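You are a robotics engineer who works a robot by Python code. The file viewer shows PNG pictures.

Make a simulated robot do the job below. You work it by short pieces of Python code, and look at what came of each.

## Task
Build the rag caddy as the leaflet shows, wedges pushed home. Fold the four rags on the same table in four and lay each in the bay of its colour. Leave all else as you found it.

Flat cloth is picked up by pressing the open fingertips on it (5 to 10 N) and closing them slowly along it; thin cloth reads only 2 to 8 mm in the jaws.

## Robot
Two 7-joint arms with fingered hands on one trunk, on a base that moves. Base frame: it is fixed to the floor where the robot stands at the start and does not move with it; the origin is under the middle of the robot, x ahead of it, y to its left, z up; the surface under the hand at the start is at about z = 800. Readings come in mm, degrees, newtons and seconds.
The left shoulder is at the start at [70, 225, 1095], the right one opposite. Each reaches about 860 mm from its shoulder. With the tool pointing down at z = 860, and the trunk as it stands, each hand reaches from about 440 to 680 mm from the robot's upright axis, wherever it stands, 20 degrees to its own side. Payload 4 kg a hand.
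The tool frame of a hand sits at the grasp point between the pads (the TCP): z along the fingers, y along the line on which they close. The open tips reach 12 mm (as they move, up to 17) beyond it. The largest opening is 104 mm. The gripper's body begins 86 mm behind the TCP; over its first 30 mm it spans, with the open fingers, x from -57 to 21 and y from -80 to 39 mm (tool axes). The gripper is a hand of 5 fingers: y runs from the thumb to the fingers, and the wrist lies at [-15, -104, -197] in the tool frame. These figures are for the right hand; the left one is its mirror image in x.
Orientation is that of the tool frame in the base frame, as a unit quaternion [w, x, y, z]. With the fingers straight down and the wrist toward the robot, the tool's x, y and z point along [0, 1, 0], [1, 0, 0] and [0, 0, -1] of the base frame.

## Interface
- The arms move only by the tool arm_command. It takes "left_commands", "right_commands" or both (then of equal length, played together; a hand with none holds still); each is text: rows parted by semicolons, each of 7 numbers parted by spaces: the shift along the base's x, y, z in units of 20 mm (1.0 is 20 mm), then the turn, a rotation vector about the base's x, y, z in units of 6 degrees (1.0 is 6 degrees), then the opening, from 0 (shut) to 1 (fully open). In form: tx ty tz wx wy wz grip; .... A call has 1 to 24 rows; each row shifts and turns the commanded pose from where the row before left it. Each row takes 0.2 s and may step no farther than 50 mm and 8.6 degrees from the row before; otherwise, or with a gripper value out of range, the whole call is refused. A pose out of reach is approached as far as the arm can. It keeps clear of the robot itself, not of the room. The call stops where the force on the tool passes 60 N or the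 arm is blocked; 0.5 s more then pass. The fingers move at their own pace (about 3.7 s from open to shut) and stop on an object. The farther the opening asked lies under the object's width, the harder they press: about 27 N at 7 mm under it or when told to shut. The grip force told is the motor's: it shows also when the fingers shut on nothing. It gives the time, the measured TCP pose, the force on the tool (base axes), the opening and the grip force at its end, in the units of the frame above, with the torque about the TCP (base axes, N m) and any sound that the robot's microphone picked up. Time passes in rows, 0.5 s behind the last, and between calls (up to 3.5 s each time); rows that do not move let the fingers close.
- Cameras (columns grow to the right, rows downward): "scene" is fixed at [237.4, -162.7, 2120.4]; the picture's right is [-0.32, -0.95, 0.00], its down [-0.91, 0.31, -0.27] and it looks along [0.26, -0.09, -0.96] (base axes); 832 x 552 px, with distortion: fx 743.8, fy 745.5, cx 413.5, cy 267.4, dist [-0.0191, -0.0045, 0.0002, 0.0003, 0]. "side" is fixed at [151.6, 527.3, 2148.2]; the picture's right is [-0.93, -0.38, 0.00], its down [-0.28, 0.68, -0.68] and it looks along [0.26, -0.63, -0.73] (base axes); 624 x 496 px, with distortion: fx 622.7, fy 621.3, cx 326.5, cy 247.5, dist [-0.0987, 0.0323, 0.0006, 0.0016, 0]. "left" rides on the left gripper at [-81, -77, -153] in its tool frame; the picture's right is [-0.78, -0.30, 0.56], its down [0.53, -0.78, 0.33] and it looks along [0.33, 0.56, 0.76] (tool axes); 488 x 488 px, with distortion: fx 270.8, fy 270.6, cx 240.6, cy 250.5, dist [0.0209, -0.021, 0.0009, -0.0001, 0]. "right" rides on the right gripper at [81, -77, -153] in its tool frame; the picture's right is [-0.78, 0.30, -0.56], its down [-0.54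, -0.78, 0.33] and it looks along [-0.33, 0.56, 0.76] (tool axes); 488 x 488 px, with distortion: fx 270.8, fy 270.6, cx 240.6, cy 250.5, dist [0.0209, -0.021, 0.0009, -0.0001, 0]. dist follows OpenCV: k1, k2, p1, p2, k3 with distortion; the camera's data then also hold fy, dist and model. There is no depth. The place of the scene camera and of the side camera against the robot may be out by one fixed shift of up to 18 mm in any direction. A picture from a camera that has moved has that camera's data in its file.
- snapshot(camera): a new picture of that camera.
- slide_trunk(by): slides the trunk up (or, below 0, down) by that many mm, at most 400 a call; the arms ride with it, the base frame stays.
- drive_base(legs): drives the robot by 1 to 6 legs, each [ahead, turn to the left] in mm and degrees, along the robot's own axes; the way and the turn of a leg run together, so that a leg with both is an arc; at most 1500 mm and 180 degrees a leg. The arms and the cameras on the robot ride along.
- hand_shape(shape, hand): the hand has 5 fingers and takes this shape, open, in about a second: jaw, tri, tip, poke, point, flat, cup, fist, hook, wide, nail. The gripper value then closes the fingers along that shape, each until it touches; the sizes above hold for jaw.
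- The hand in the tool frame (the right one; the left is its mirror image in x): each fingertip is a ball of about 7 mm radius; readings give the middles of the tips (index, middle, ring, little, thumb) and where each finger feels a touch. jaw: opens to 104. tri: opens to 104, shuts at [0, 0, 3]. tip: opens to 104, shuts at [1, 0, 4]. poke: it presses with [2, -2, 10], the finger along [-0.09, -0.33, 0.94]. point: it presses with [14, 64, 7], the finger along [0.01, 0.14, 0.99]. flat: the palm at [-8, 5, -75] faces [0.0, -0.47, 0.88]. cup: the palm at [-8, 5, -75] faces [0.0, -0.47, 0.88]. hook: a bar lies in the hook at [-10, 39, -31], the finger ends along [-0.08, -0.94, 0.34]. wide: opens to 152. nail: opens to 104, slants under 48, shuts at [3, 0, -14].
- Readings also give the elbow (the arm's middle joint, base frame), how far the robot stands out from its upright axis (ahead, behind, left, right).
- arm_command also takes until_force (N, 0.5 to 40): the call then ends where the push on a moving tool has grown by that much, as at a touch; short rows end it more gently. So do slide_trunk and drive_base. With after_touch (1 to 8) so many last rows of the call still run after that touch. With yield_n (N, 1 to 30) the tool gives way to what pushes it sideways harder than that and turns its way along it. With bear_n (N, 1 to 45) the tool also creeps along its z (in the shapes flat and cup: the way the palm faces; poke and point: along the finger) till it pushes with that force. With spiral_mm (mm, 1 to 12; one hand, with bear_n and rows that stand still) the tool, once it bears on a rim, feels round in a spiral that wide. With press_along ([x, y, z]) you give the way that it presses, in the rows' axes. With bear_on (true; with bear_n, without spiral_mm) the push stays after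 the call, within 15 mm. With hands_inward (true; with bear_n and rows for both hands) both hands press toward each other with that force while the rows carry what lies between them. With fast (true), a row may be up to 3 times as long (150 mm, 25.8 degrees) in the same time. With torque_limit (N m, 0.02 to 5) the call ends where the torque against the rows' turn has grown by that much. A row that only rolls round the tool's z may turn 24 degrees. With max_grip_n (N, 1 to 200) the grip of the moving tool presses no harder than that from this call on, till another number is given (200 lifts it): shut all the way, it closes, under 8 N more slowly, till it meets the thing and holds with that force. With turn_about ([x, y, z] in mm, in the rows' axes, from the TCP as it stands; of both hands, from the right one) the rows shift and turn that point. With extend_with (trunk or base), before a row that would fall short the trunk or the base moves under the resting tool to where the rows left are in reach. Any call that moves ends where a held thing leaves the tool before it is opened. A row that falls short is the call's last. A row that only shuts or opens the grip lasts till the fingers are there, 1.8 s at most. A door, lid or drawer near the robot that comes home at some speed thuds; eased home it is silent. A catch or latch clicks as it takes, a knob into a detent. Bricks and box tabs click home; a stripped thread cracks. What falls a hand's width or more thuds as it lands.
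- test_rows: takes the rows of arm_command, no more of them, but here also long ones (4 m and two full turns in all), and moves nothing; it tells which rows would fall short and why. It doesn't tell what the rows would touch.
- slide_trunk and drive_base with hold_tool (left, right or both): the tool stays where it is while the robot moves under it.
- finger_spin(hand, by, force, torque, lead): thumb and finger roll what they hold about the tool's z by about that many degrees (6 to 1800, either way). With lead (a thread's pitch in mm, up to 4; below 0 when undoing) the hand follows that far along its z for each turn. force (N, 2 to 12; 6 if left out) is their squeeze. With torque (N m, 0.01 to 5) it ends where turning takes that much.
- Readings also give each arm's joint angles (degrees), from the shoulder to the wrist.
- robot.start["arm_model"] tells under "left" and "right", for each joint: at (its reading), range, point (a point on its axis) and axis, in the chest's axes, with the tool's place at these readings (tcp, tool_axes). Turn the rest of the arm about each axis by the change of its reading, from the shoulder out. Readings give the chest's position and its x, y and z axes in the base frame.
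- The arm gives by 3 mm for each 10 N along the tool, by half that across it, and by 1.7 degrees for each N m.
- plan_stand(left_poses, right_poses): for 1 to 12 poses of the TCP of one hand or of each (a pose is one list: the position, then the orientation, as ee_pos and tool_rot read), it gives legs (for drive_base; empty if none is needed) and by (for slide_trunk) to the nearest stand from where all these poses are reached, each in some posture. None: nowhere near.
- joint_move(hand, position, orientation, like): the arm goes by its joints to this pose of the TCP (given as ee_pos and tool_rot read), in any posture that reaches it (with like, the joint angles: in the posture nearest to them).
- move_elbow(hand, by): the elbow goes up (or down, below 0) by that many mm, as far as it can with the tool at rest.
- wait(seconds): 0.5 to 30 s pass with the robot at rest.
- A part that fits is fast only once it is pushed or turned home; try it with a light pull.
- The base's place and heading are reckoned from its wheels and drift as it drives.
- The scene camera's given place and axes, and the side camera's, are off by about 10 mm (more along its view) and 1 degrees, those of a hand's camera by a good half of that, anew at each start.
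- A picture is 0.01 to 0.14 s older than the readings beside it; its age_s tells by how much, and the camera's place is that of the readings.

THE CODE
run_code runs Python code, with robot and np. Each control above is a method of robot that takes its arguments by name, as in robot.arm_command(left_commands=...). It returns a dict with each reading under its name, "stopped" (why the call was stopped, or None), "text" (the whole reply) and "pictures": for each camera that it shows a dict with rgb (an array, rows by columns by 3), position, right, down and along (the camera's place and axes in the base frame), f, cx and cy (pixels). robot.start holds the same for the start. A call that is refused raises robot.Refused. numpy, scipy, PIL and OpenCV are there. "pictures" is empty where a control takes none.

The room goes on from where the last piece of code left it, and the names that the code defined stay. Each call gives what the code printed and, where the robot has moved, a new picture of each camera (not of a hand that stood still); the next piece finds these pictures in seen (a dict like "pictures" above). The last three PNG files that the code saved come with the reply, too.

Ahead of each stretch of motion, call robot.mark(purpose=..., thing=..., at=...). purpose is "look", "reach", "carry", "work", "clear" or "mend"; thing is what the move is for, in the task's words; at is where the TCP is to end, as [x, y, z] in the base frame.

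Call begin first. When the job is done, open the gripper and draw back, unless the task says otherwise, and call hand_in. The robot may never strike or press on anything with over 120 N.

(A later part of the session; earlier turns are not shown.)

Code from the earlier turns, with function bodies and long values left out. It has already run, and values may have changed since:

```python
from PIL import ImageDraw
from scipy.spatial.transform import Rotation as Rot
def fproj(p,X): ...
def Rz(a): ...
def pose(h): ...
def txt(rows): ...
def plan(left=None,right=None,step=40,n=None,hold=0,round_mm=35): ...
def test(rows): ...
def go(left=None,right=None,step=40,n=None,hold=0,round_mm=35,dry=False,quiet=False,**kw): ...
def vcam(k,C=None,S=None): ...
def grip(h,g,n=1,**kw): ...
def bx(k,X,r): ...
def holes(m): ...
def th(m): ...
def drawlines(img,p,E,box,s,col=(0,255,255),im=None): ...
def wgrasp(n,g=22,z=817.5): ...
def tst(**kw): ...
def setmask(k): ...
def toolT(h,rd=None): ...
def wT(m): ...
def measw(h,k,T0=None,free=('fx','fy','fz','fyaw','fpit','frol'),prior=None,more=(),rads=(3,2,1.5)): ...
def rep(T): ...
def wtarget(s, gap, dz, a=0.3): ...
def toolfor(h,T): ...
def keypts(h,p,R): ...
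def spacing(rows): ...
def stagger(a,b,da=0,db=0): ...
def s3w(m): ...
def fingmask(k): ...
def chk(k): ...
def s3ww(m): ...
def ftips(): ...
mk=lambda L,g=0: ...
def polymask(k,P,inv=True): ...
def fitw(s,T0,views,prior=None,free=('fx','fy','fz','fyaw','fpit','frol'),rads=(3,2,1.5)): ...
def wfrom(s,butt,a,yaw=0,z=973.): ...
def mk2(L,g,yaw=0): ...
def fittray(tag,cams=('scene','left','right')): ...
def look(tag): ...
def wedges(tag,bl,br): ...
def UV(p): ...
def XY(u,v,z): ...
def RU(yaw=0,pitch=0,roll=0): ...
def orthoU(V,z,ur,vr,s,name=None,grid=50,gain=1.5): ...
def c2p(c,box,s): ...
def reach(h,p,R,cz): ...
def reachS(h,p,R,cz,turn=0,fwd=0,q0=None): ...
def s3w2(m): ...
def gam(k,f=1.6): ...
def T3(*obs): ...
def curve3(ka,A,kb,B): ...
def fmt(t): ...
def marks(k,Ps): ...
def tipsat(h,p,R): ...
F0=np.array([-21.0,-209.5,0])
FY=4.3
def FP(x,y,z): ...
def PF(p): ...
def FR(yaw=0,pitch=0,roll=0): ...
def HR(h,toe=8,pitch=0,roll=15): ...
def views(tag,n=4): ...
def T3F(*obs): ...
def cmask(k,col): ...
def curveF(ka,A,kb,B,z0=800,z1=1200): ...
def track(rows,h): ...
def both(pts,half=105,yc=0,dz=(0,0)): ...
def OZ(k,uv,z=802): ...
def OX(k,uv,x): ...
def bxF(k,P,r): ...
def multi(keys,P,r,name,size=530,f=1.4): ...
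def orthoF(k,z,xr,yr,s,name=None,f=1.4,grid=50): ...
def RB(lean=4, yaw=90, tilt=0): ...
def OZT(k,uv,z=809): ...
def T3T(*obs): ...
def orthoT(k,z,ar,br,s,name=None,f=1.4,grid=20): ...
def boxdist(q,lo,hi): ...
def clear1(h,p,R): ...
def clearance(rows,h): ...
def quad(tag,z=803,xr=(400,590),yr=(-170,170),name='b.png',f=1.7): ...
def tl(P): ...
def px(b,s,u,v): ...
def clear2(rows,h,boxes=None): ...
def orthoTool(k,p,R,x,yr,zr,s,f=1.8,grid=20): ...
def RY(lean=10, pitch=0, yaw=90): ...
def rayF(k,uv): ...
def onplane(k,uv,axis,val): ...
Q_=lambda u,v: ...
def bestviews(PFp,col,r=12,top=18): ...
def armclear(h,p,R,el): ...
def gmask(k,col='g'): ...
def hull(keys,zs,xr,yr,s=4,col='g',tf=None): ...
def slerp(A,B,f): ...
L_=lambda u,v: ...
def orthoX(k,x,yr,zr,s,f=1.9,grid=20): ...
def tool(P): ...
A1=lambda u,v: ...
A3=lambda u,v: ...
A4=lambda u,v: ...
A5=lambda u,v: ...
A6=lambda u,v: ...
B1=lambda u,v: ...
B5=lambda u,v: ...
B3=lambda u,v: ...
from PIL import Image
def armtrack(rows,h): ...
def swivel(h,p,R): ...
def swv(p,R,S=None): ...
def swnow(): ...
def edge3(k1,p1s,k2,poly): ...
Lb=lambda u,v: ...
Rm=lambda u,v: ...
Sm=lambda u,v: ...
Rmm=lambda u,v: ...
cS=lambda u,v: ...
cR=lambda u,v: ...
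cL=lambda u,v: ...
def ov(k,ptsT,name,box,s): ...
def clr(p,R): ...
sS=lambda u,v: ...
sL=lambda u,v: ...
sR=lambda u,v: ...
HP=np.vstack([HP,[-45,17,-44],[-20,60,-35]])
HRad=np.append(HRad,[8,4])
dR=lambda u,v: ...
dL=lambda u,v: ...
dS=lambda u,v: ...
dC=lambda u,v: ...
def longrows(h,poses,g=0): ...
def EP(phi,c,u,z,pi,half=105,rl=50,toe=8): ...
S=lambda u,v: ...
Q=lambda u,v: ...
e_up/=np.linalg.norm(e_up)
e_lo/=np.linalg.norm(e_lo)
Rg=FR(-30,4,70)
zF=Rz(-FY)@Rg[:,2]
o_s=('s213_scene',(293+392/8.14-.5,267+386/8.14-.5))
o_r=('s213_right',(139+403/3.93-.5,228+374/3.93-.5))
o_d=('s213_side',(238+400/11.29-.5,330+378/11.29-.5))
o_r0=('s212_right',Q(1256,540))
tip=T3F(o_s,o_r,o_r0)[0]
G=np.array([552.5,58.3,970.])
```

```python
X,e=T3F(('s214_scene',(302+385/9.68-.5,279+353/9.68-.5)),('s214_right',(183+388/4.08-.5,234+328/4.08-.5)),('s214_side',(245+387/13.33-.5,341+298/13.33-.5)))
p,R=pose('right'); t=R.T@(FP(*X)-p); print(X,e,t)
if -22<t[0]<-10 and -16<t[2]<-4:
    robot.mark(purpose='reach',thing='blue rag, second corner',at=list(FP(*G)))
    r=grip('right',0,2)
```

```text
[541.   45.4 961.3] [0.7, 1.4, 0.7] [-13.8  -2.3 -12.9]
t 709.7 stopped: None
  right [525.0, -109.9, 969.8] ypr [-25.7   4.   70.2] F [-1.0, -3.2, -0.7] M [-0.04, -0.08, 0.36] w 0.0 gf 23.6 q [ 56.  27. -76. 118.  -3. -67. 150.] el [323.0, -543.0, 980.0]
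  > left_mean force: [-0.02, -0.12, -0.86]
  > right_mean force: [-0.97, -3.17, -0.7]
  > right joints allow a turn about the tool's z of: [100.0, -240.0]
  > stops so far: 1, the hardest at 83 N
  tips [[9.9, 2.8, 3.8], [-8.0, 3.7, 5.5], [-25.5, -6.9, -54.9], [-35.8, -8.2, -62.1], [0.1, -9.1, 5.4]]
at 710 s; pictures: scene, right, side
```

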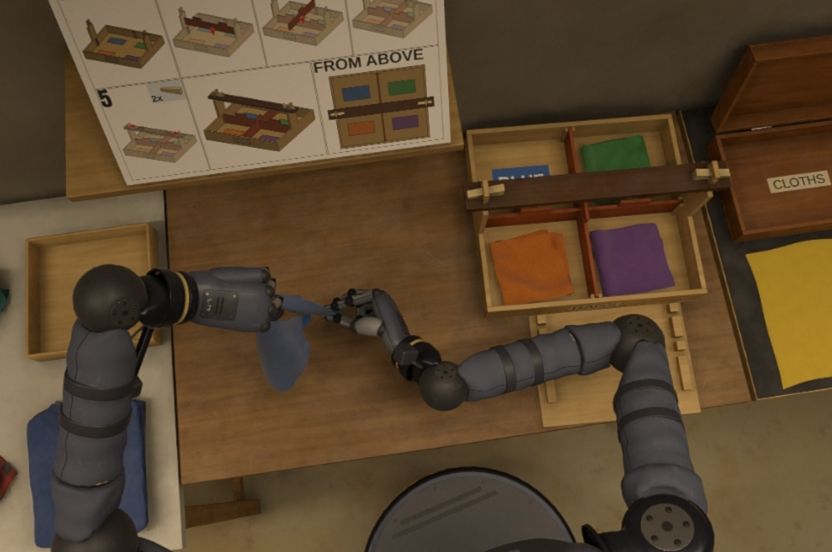

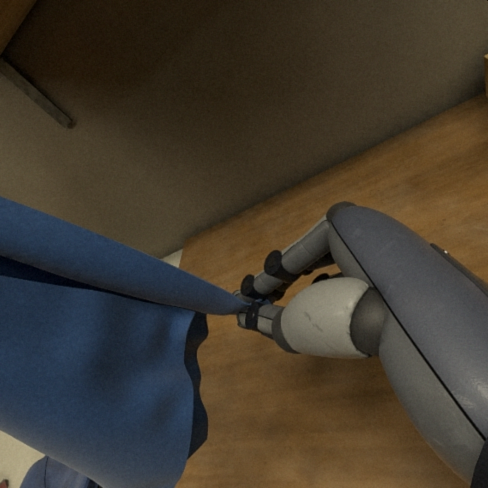

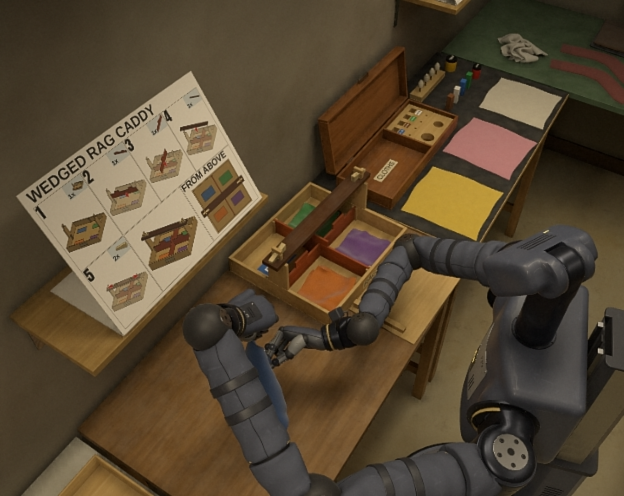

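```python
PHI=15; CC=(555,35)
(pl1,Rl1),(pr1,Rr1)=EP(PHI,CC,40,1078,0,half=110,rl=48)
pl0,Rl0=pose('left'); pr0,Rr0=pose('right')
m0=(pl0+pr0)/2; m1=(pl1+pr1)/2; d0=pl0-pr0; d1=pl1-pr1
ax=np.cross(d0,d1); ang=np.arctan2(np.linalg.norm(ax),d0@d1); ax/=np.linalg.norm(ax)
wl=[];wr=[]
for f in (0.25,0.5,0.75,1.0):
    L=np.linalg.norm(d0)+(220-np.linalg.norm(d0))*min(1,f*2)
    d=Rot.from_rotvec(ax*ang*f).apply(d0/np.linalg.norm(d0))*L; m=m0+(m1-m0)*f+np.array([0,0,18*np.sin(np.pi*f)])
    wl.append((m+d/2,slerp(Rl0,Rl1,f),0)); wr.append((m-d/2,slerp(Rr0,Rr1,f),0))
rows=plan(wl,wr,step=30); print(len(rows['left']),np.linalg.norm(track(rows,'left')-track(rows,'right'),axis=1).round())
print(spacing(rows),min(clear2(rows,'left')),min(clear2(rows,'right')),test(rows)[:200])
seq=[(40,1078,0),(20,1042,0),(-27,1014,0),(-122,927,0),(-73,900,8),(-22,856,18),(0,822,23),(15,834,23)]
ps=[EP(PHI,CC,u,z,pi,half=110,rl=45) for u,z,pi in seq]
print([l[:330] for l in robot.test_rows(left_commands=txt(longrows('left',[a for a,b in ps])),right_commands=txt(longrows('right',[b for a,b in ps])))['text'].split('\n') if 'fingertips' not in l])
```

```text
16 [233. 230. 228. 227. 224. 221. 220. 219. 218. 217. 218. 218. 217. 218. 219. 220.]
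[198, 199, 201, 204, 207, 210, 215, 218, 217, 217, 218, 218, 217, 217, 218, 219] (125, 19, 11) (28, 13, 11) every row is in reach
left fingertips at the last pose, as now bent (base frame): [[526.0, -16.0, 1068.0], [538.0, -20.0, 1084.0], [520.0, 14.0, 1140.0], [522.0, 10.0, 1153.0], [537.0, -15.0, 1076.0]]
['every row is in reach']
at 713 s; pictures: scene, side
```

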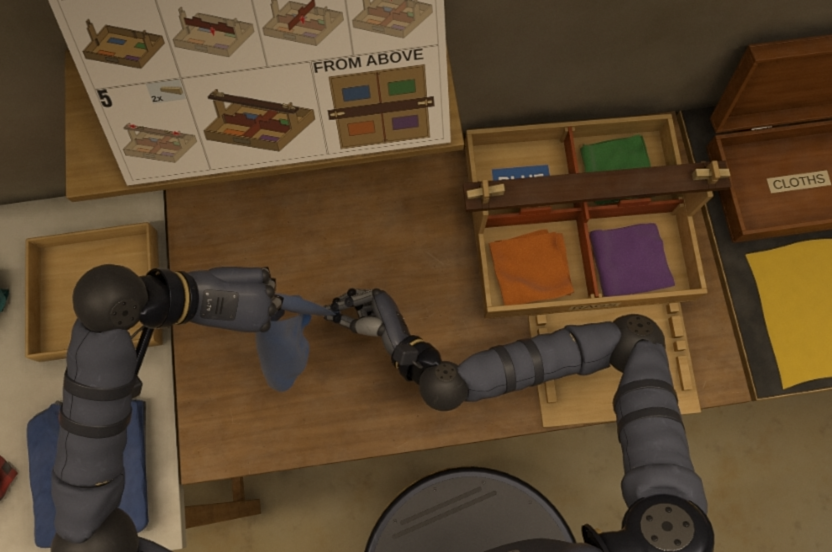

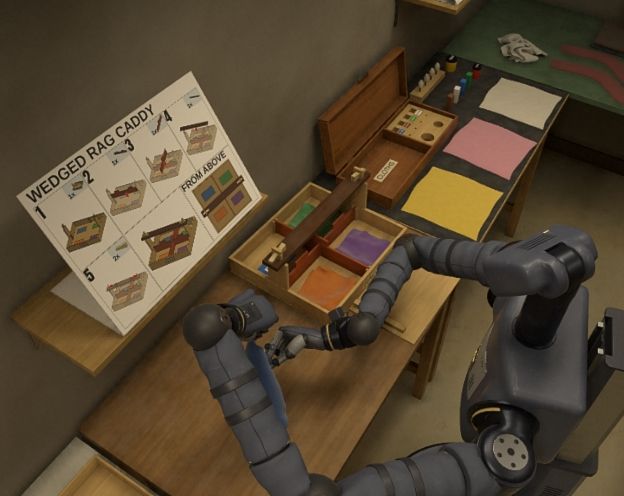

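```python
CC=(546,40)
(pl1,Rl1),(pr1,Rr1)=EP(PHI,CC,40,1078,0,half=110,rl=48)
m1=(pl1+pr1)/2; d1=pl1-pr1
wl=[];wr=[]
for f in (0.25,0.5,0.75,1.0):
    L=np.linalg.norm(d0)+(220-np.linalg.norm(d0))*min(1,f*2)
    d=Rot.from_rotvec(ax*ang*f).apply(d0/np.linalg.norm(d0))*L; m=m0+(m1-m0)*f+np.array([0,0,18*np.sin(np.pi*f)])
    wl.append((m+d/2,slerp(Rl0,Rl1,f),0)); wr.append((m-d/2,slerp(Rr0,Rr1,f),0))
rows=plan(wl,wr,step=30); print(min(clear2(rows,'right')))
robot.mark(purpose='work',thing='blue rag: spread between both hands',at=list(pr1))
r=go(wl,wr,step=30)
```

```text
(35, 13, 11)
t 716.6 stopped: None
  left [521.9, -11.0, 1078.2] ypr [-152.5    0.    48. ] F [-3.7, -0.4, -1.7] M [-0.38, -0.14, 0.72] w 0.0 gf 27.1 q [  81.   41.  -59.   71.  133.  -99. -132.] el [272.0, 244.0, 1115.0]
  right [594.8, -218.8, 1078.6] ypr [27.5 -0.3 14.7] F [-0.8, -3.9, -2.7] M [0.82, -0.12, -0.05] w 0.0 gf 27.0 q [102.  34. -86.  86.  90. -62.  37.] el [353.0, -572.0, 1205.0]
  > left joints allow a turn about the tool's z of: [60.0, -120.0]
  > right joints allow a turn about the tool's z of: [120.0, -90.0]
  > stops so far: 1, the hardest at 83 N
at 717 s; pictures: scene, right, left, side
```

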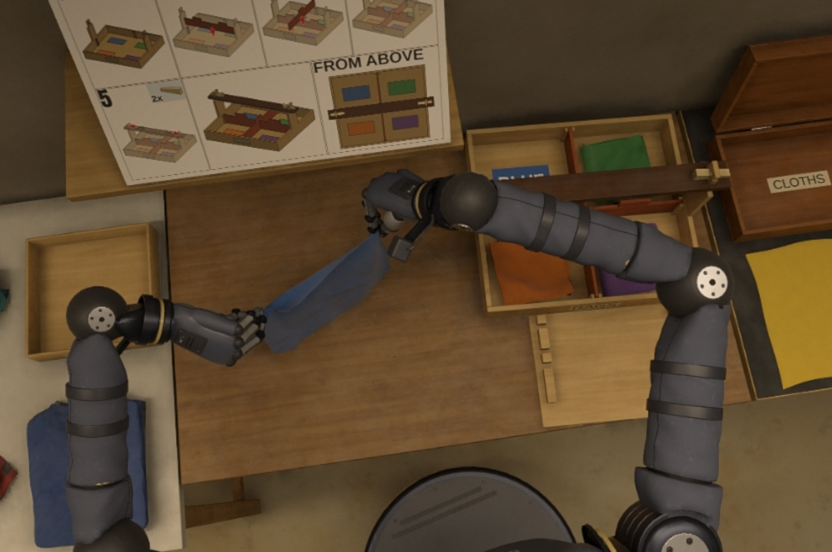

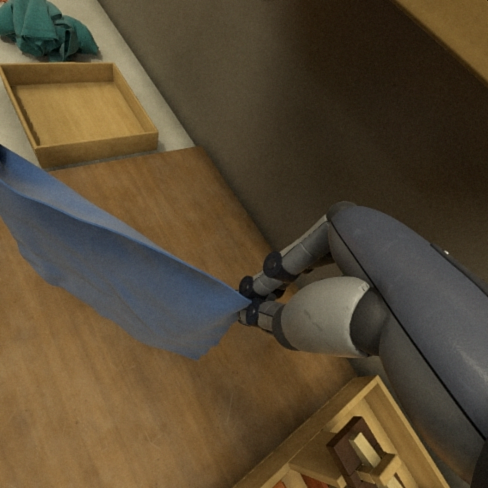

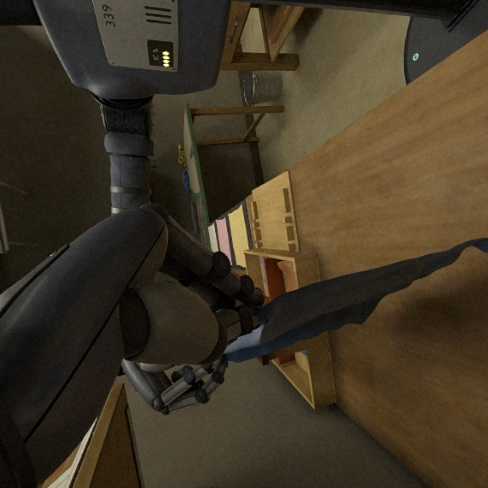

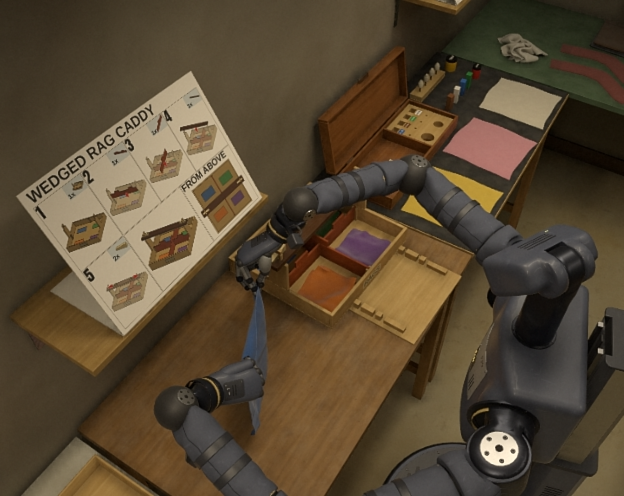

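```python
views('s215',2); views('s215',4)
multi(['s215_scene','s215_side','s215_right','s215_left'],(585,50,955),200,'a.png',size=700,f=1.6)
```

```text
s215_scene (207, 170, 451, 413) 2.87
s215_side (166, 272, 341, 448) 4.0
s215_right (-59, 109, 293, 462) 1.99
s215_left (166, 150, 493, 477) 2.14
at 718 s; pictures: a.png
```

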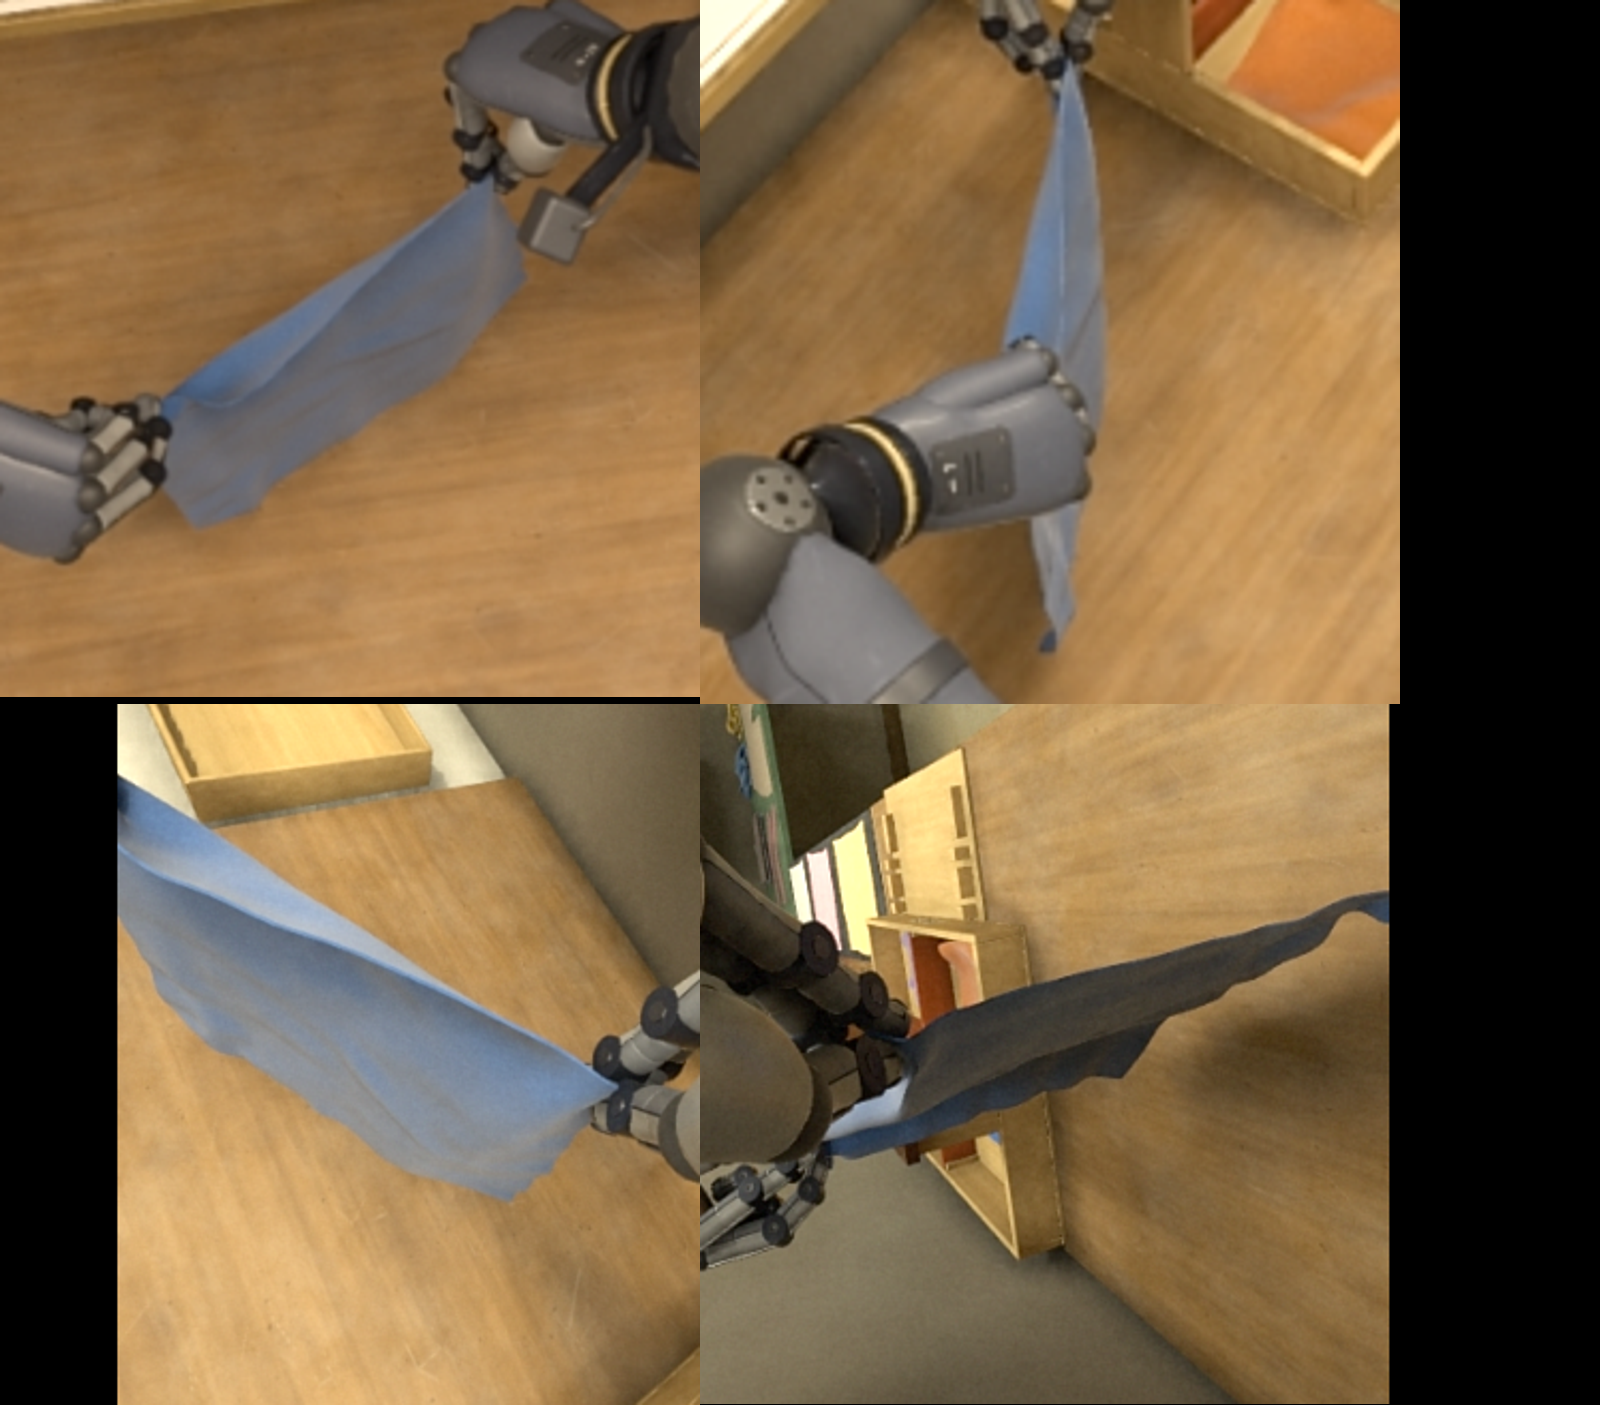

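```python
S=lambda u,v:(207+u/2.87-.5,170+v/2.87-.5); D=lambda u,v:(166+(u-700)/4.0-.5,272+v/4.0-.5); Rr_=lambda u,v:(-59+u/1.99-.5,109+(v-704)/1.99-.5); Ll=lambda u,v:(166+(u-700)/2.14-.5,150+(v-704)/2.14-.5)
bl,e=T3F(('s215_scene',S(197,527)),('s215_side',D(1040,653))); print('bl',bl,e)
br,e=T3F(('s215_scene',S(526,280)),('s215_right',Rr_(514,1200)),('s215_left',Ll(1122,1077))); print('br',br,e)
def UV(X,c=None):
    c=CC if c is None else c; return (Rz(-PHI)@(np.array(X)-[c[0],c[1],0])).round(1)
print(UV(bl),UV(br),UV(PF(pose('left')[0])),UV(PF(pose('right')[0])))
multi(['s215_scene','s215_side','s215_right','s215_left'],bl,50,'a.png',size=500,f=1.6)
multi(['s215_scene','s215_side','s215_right','s215_left'],PF(pose('left')[0]),50,'b.png',size=500,f=1.6)
```

```text
bl [549.6 176.9 855.4] [2.8, 2.8]
br [622.3 -66.3 836.2] [2.6, 2.3, 0.3]
[ 38.9 131.3 855.4] [  46.2 -122.4  836.2] [  40.3  110.5 1078.2] [  40.4 -109.6 1078.6]
s215_scene (246, 323, 302, 379) 8.93
s215_side (230, 413, 273, 456) 11.63
s215_right (0, 230, 60, 290) 8.33
s215_left (459, 193, 547, 280) 5.68
s215_scene (223, 282, 290, 349) 7.46
s215_side (218, 350, 268, 399) 10.0
s215_right (-90, 73, 13, 177) 4.85
s215_left (167, 233, 314, 380) 3.4
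at 718 s; pictures: a.png, b.png
```

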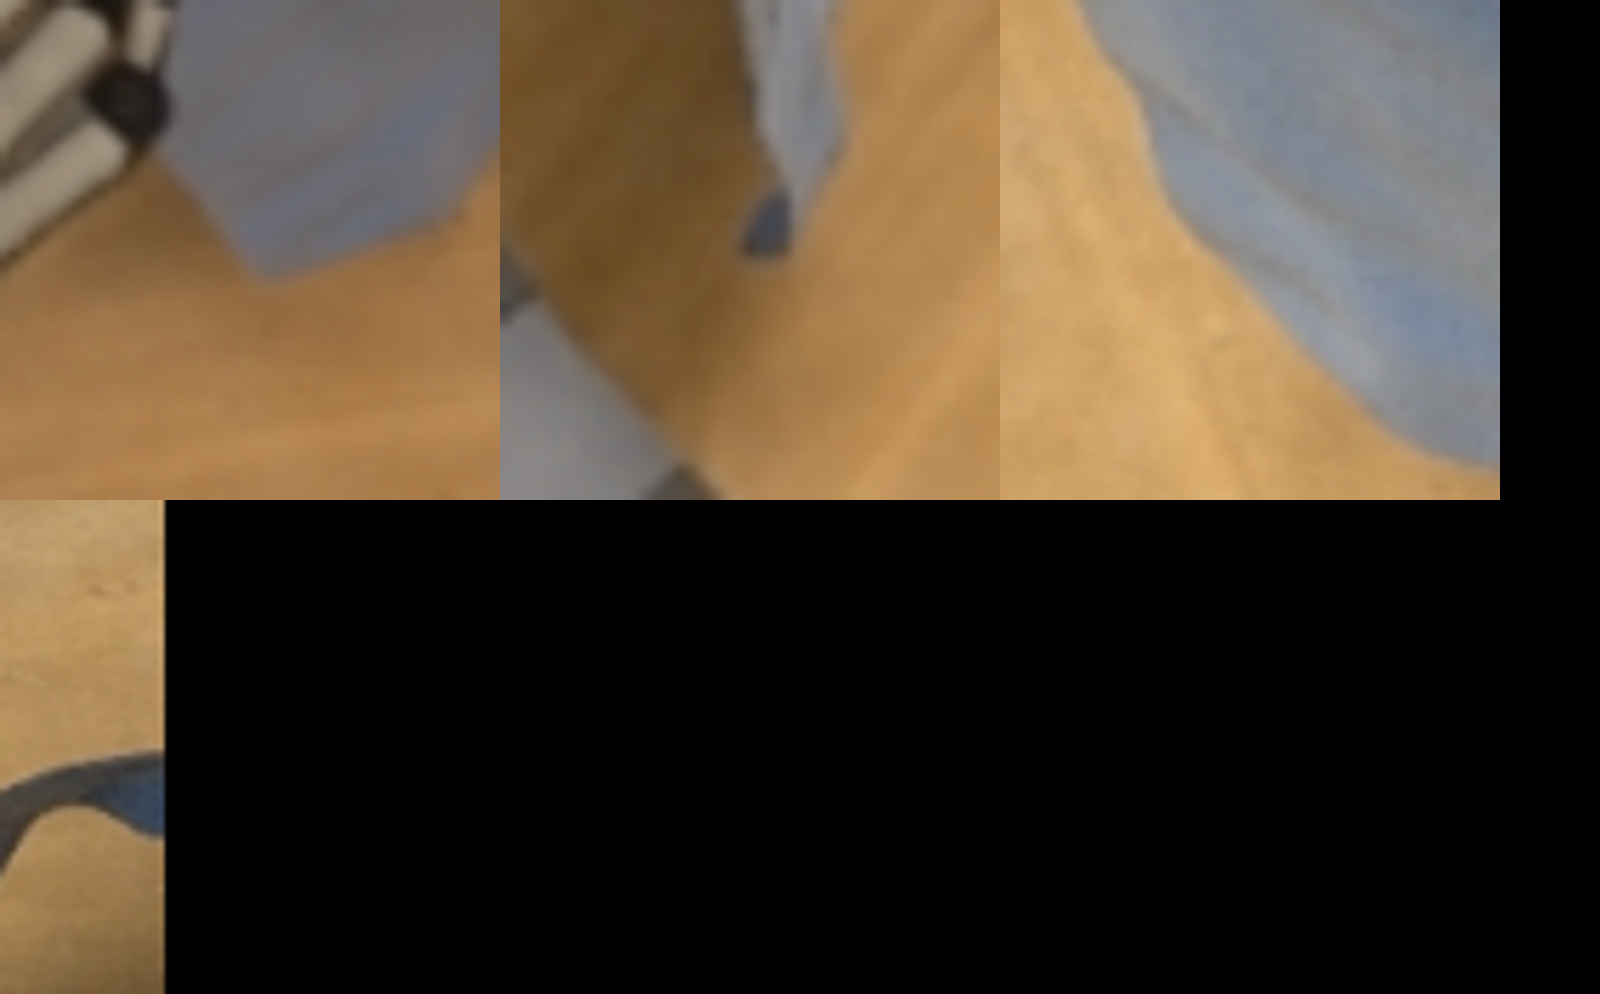

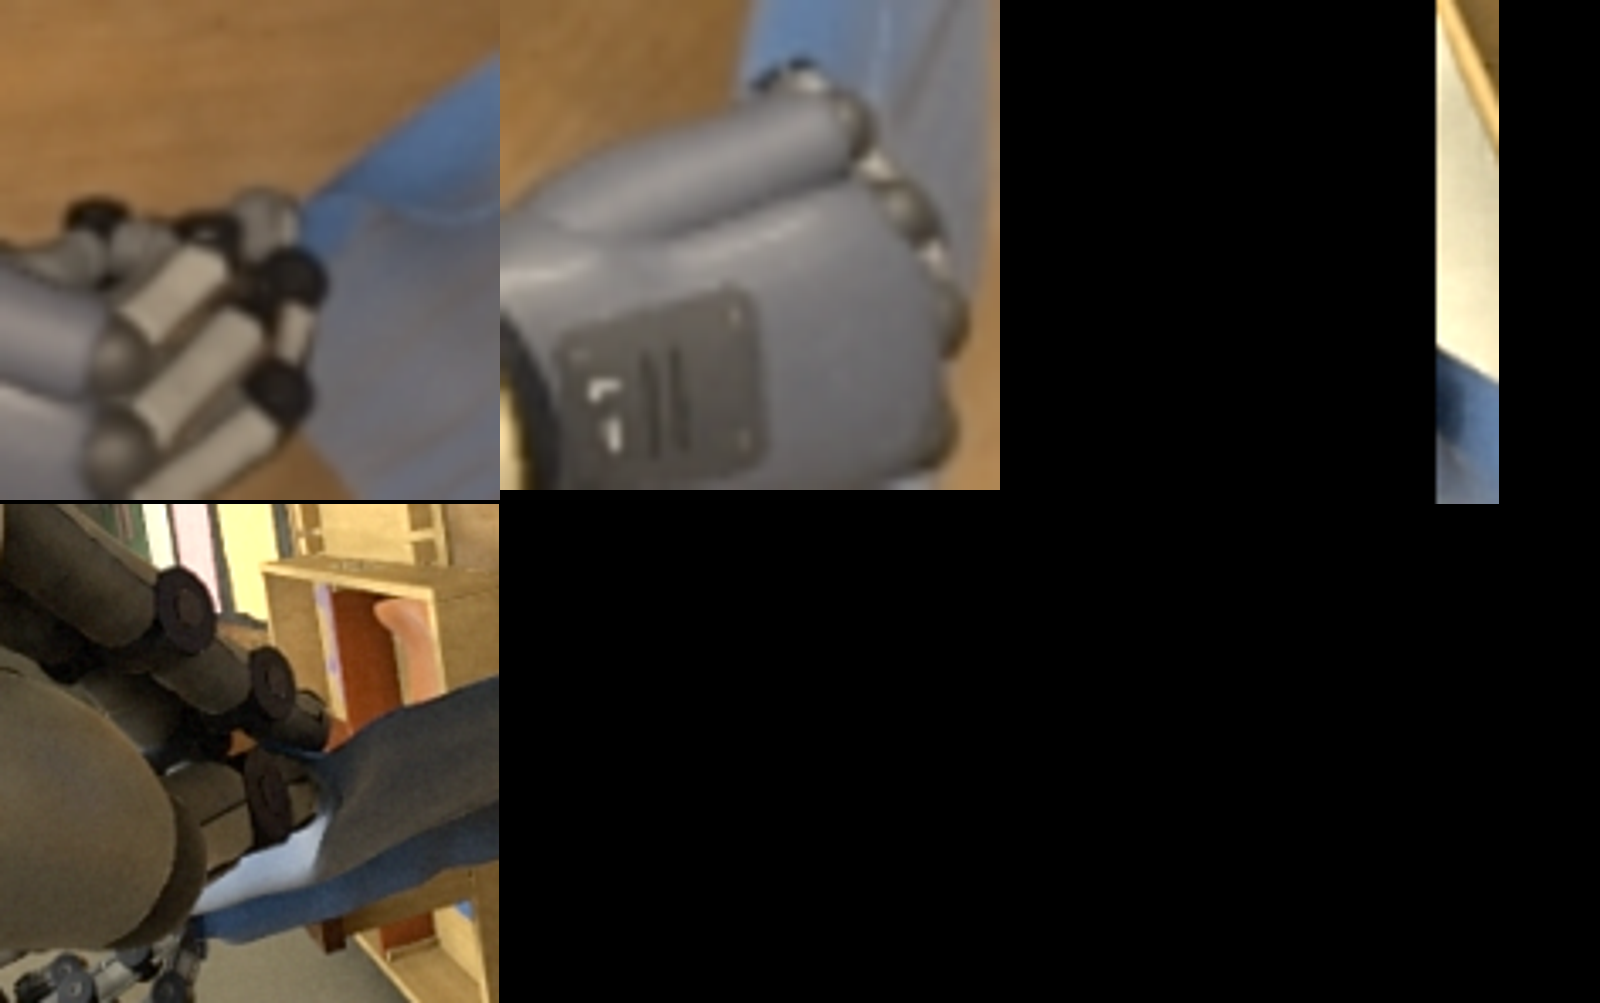

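```python
o_d=('s215_side',(230+243/11.63-.5,413+252/11.63-.5))
X,e=T3F(o_d,('s215_left',(487.5,251.5))); print(UV(X),e)
X,e=T3F(('s215_side',(230+292/11.63-.5,413+258/11.63-.5)),('s215_scene',(246+262/8.93-.5,323+283/8.93-.5))); print(UV(X),e)
X,e=T3F(('s215_side',(230+292/11.63-.5,413+258/11.63-.5)),('s215_left',(487.5,237))); print(UV(X),e)
def lowest(h,p,R):
    P=HP*([-1,1,1] if h=='left' else [1,1,1]); z=(P@R.T+p)[:,2]-HRad; return [(int(z[i]),int(i)) for i in np.argsort(z)[:5]]
for rl in (40,45,48):
  for pi in (18,23):
    (a,Ra),(b,Rb)=EP(PHI,CC,0,822,pi,half=112,rl=rl); print(rl,pi,lowest('left',a,Ra),'cam',PF(a+Ra@[-86,-85,-164]),'wrist',PF(a+Ra@[15,-104,-197]))
print(lowest('right',b,Rb))
```

```text
[ 43.1 129.8 869.9] [6.2, 6.2]
[ 32.3 133.1 862.7] [0.7, 0.7]
[ 33.  129.5 862.3] [3.5, 3.5]
40 18 [(809, 0), (811, 20), (818, 1), (827, 9), (844, 10)] cam [546.5 343.9 870.3] wrist [611.6 306.5 947.8]
40 23 [(806, 0), (812, 20), (815, 1), (829, 9), (840, 2)] cam [550.2 344.9 863.2] wrist [621.7 309.3 935.8]
45 18 [(809, 0), (812, 20), (817, 1), (827, 9), (837, 18)] cam [539.8 347.8 856. ] wrist [603.2 318.2 938.3]
45 23 [(806, 0), (812, 20), (814, 1), (830, 9), (830, 18)] cam [542.4 348.5 849.5] wrist [612.5 320.7 926.7]
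48 18 [(809, 0), (812, 20), (817, 1), (827, 9), (828, 18)] cam [536.  349.5 847.3] wrist [598.2 324.7 932. ]
48 23 [(807, 0), (812, 20), (814, 1), (822, 18), (830, 9)] cam [537.9 350.  841.1] wrist [607.  327.1 920.8]
[(805, 9), (811, 20), (815, 10), (820, 22), (826, 17)]
at 718 s; pictures: none, as the robot has not moved
```

```python
CC=(549,16)
def EW(seq,half=113,rl=47,dz=(0,0),du=(0,0),dv=0):
    wl=[];wr=[]
    for u,z,pi in seq:
        (a,Ra),_=EP(PHI,CC,u+du[0],z+dz[0],pi,half=half+dv,rl=rl); _,(b,Rb)=EP(PHI,CC,u+du[1],z+dz[1],pi,half=half-dv,rl=rl)
        wl.append((a,Ra,0)); wr.append((b,Rb,0))
    return wl,wr
wl,wr=EW([(36,1062,0),(20,1042,0),(-27,1014,0),(-122,927,0)],dz=(-4,0))
rows=plan(wl,wr,step=19,round_mm=20); print(len(rows['left']),min(spacing(rows)),min(clear2(rows,'right')),test(rows)[:150])
print(np.array([UV(PF(p)) for p in track(rows,'right')]).round().tolist())
if 'every row' in test(rows):
    robot.mark(purpose='work',thing='blue rag, first fold',at=list(wr[-1][0]))
    r=go(wl,wr,step=19,round_mm=20)
```

```text
14 221 (37, 13, 11) every row is in reach
left fingertips at the last pose, as now bent (base frame): [[368.0, -86.0, 913.0], [381.0, -91.0, 929.0], [363.0, -58.0, 986.0]
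[[41.0, -95.0, 1073.0], [36.0, -110.0, 1063.0], [26.0, -113.0, 1050.0], [12.0, -113.0, 1037.0], [-4.0, -113.0, 1028.0], [-20.0, -113.0, 1018.0], [-35.0, -113.0, 1007.0], [-49.0, -113.0, 994.0], [-63.0, -113.0, 981.0], [-77.0, -113.0, 968.0], [-91.0, -113.0, 956.0], [-105.0, -113.0, 943.0], [-116.0, -113.0, 933.0], [-122.0, -113.0, 927.0]]
t 720.9 stopped: None
  left [372.9, -86.7, 923.9] ypr [-152.9    0.1   47.4] F [-3.5, -0.7, -1.6] M [-0.37, -0.15, 0.59] w 0.0 gf 26.7 q [  57.   56.  -63.  113.  125.  -69. -130.] el [182.0, 297.0, 1044.0]
  right [447.8, -299.4, 925.9] ypr [27.3  0.  15.1] F [-0.2, -0.3, 0.1] M [0.18, 0.08, 0.05] w 0.0 gf 27.0 q [ 88.  60. -95. 126.  66. -50.  56.] el [262.0, -690.0, 1138.0]
  > left joints allow a turn about the tool's z of: [130.0, -140.0]
  > right joints allow a turn about the tool's z of: [120.0, -210.0]
  > stops so far: 1, the hardest at 83 N
at 721 s; pictures: scene, right, left, side
```

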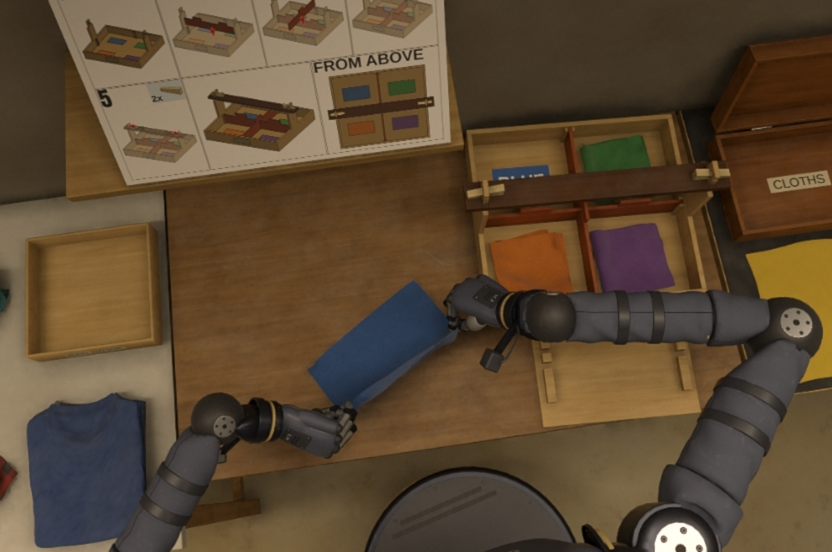

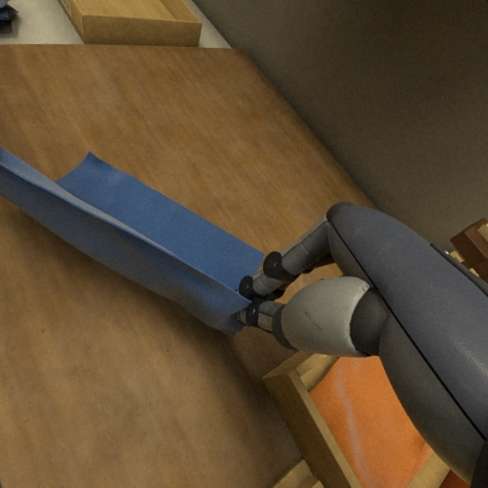

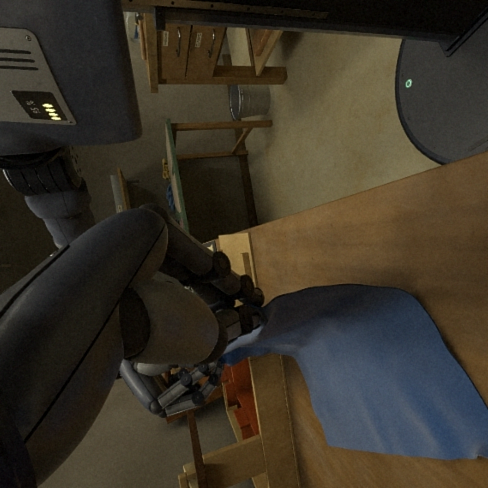

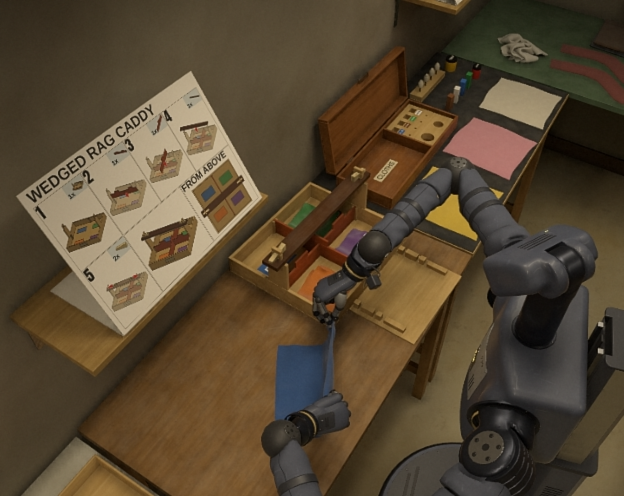

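```python
views('s216',2); views('s216',4)
def orthoU(k,z,ur,vr,s,f=1.6,grid=20):
    import cv2
    c=vcam(k); us=np.arange(ur[1],ur[0],-1/s); vs=np.arange(vr[1],vr[0],-1/s)
    V,U=np.meshgrid(vs,us); P=(np.c_[U.ravel(),V.ravel(),np.full(U.size,z)]@Rz(PHI).T+[CC[0],CC[1],0])@Rz(FY).T+F0
    uv=fproj(c,P).astype(np.float32); uv[~(((P-c['position'])@c['along'])>20)]=-10
    im=cv2.remap(gam(k,f),uv[:,0].reshape(U.shape),uv[:,1].reshape(U.shape),cv2.INTER_CUBIC)
    I=Image.fromarray(im); d=ImageDraw.Draw(I,'RGBA')
    for x in range(int(np.ceil(ur[0]/grid))*grid,ur[1],grid): d.line([(0,(ur[1]-x)*s),(I.width,(ur[1]-x)*s)],fill=(0,255,255,60)); d.text((2,(ur[1]-x)*s+1),str(x),fill=(255,255,0))
    for y in range(int(np.ceil(vr[0]/grid))*grid,vr[1],grid): d.line([((vr[1]-y)*s,0),((vr[1]-y)*s,I.height)],fill=(0,255,255,60)); d.text(((vr[1]-y)*s+2,2),str(y),fill=(255,255,0))
    return np.array(I)
def quadU(tag,z=803,ur=(-170,70),vr=(-170,170),name='b.png',f=1.7):
    s=800/(vr[1]-vr[0]); ims=[orthoU(tag+'_'+k,z,ur,vr,s,f=f) for k in ('scene','side','right','left')]
    Image.fromarray(np.vstack([np.hstack(ims[:2]),np.hstack(ims[2:])])).save(name)
quadU('s216')
```

```text
at 721 s; pictures: b.png
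```

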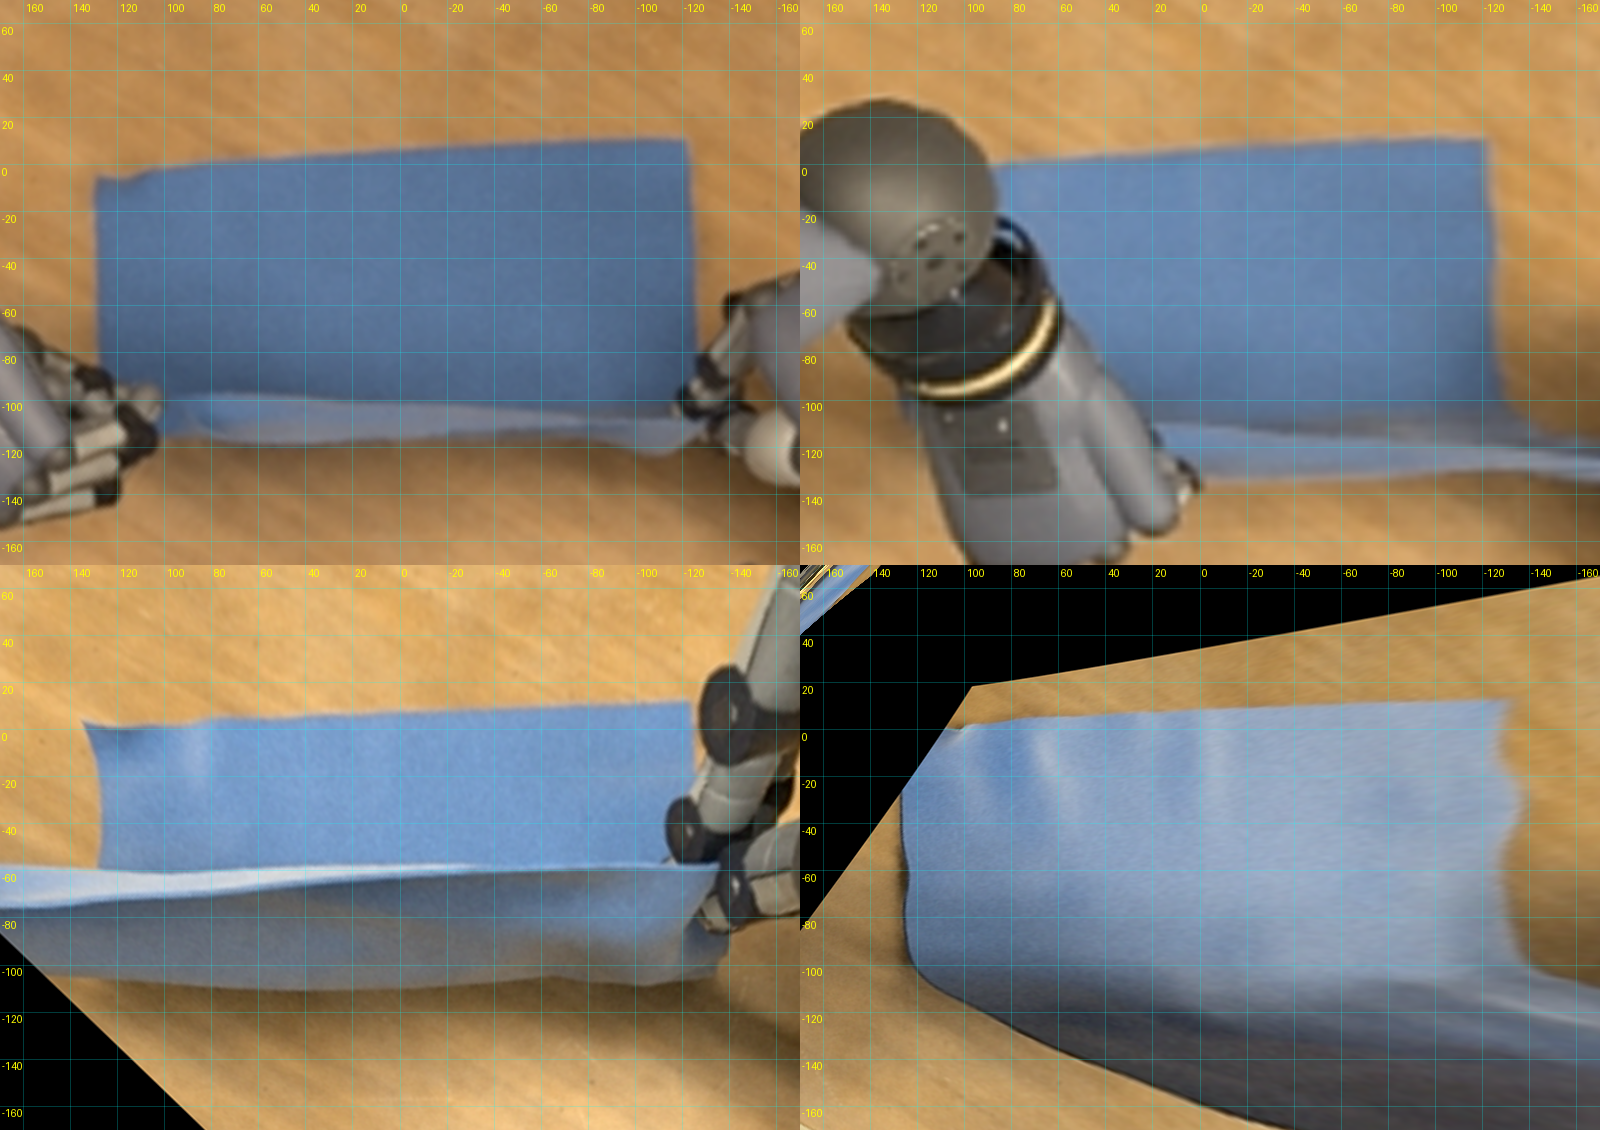

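```python
wl=[];wr=[]
for (u,z,pi),f in zip([(-75,900,8),(-24,856,18),(-1,829,21)],(0.5,0.85,1)):
    a,b=EW([(u,z,pi)],half=112.5,rl=46,dz=(-3*(1-f),0),du=(-16*f,0),dv=3*f); wl+=a; wr+=b
rows=plan(wl,wr,step=17,round_mm=20); print(len(rows['left']),min(spacing(rows)),min(clear2(rows,'right')),test(rows)[:100])
if 'every row' in test(rows):
    robot.mark(purpose='work',thing='blue rag, first fold',at=list(wr[-1][0]))
    r=go(wl,wr,step=17,round_mm=20)
```

```text
11 225 (47, 16, 0) every row is in reach
left fingertips at the last pose, as now bent (base frame): [[462.0, -50.0, 82
t 723.5 stopped: None
  left [471.2, -49.0, 828.5] ypr [-152.1  -20.7   42.9] F [-1.4, -4.5, 0.6] M [0.22, 0.09, 0.17] w 0.0 gf 26.3 q [  56.   35.  -66.   62.  134.  -94. -144.] el [255.0, 213.0, 998.0]
  right [560.3, -255.8, 828.9] ypr [27.4 21.1 14.9] F [-2.0, -1.3, -1.6] M [0.22, -0.18, -0.06] w 0.0 gf 26.9 q [ 82.  30. -97.  78.  90. -58.  31.] el [363.0, -557.0, 1106.0]
  > left joints allow a turn about the tool's z of: [40.0, -160.0]
  > right joints allow a turn about the tool's z of: [110.0, -70.0]
  > stops so far: 1, the hardest at 83 N
at 724 s; pictures: scene, right, left, side
```

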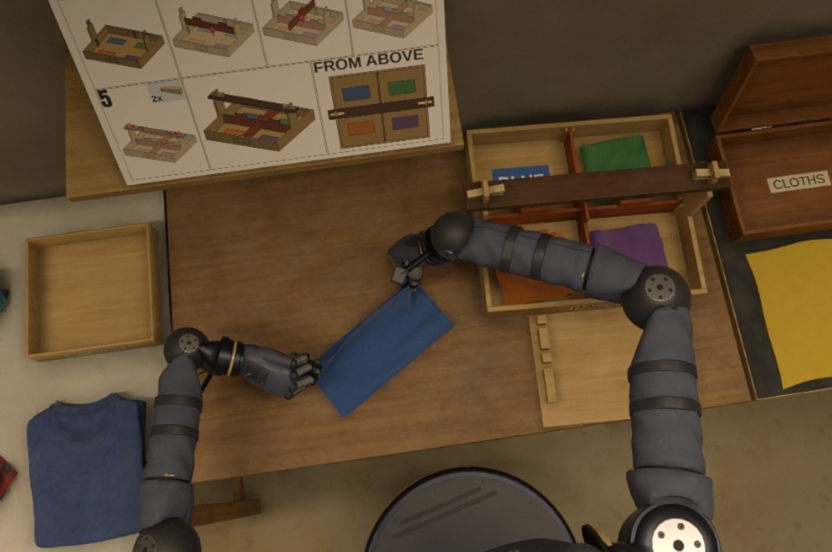

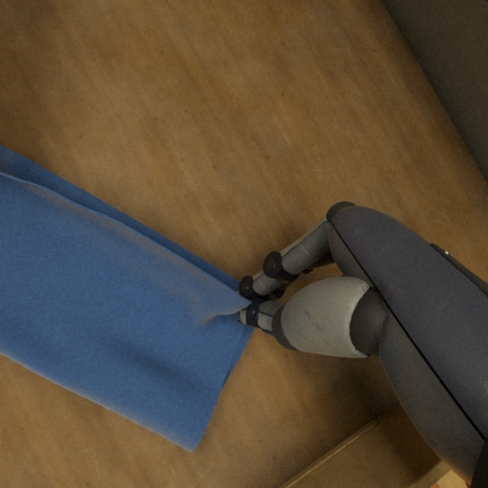

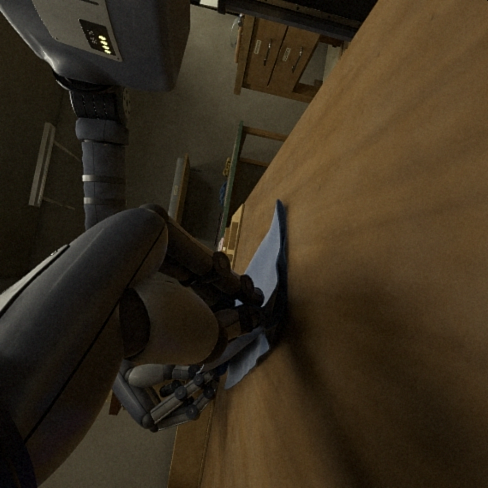

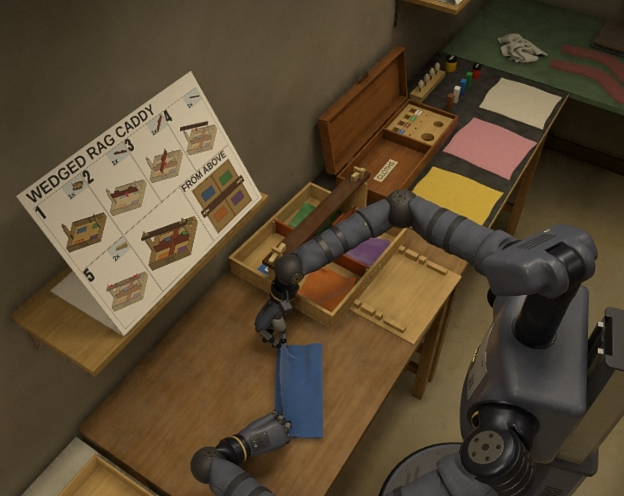

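```python
views('s217',2); views('s217',4)
quadU('s217')
print(UV(PF(pose('left')[0])),UV(PF(pose('right')[0])))
multi(['s217_scene','s217_side','s217_left'],PF(pose('left')[0]),55,'a.png',size=530,f=1.7)
```

```text
[-16.9 115.4 828.5] [  -1.1 -109.2  828.9]
s217_scene (284, 336, 345, 397) 8.69
s217_side (257, 402, 303, 448) 11.52
s217_left (159, 225, 321, 387) 3.27
at 724 s; pictures: b.png, a.png
```

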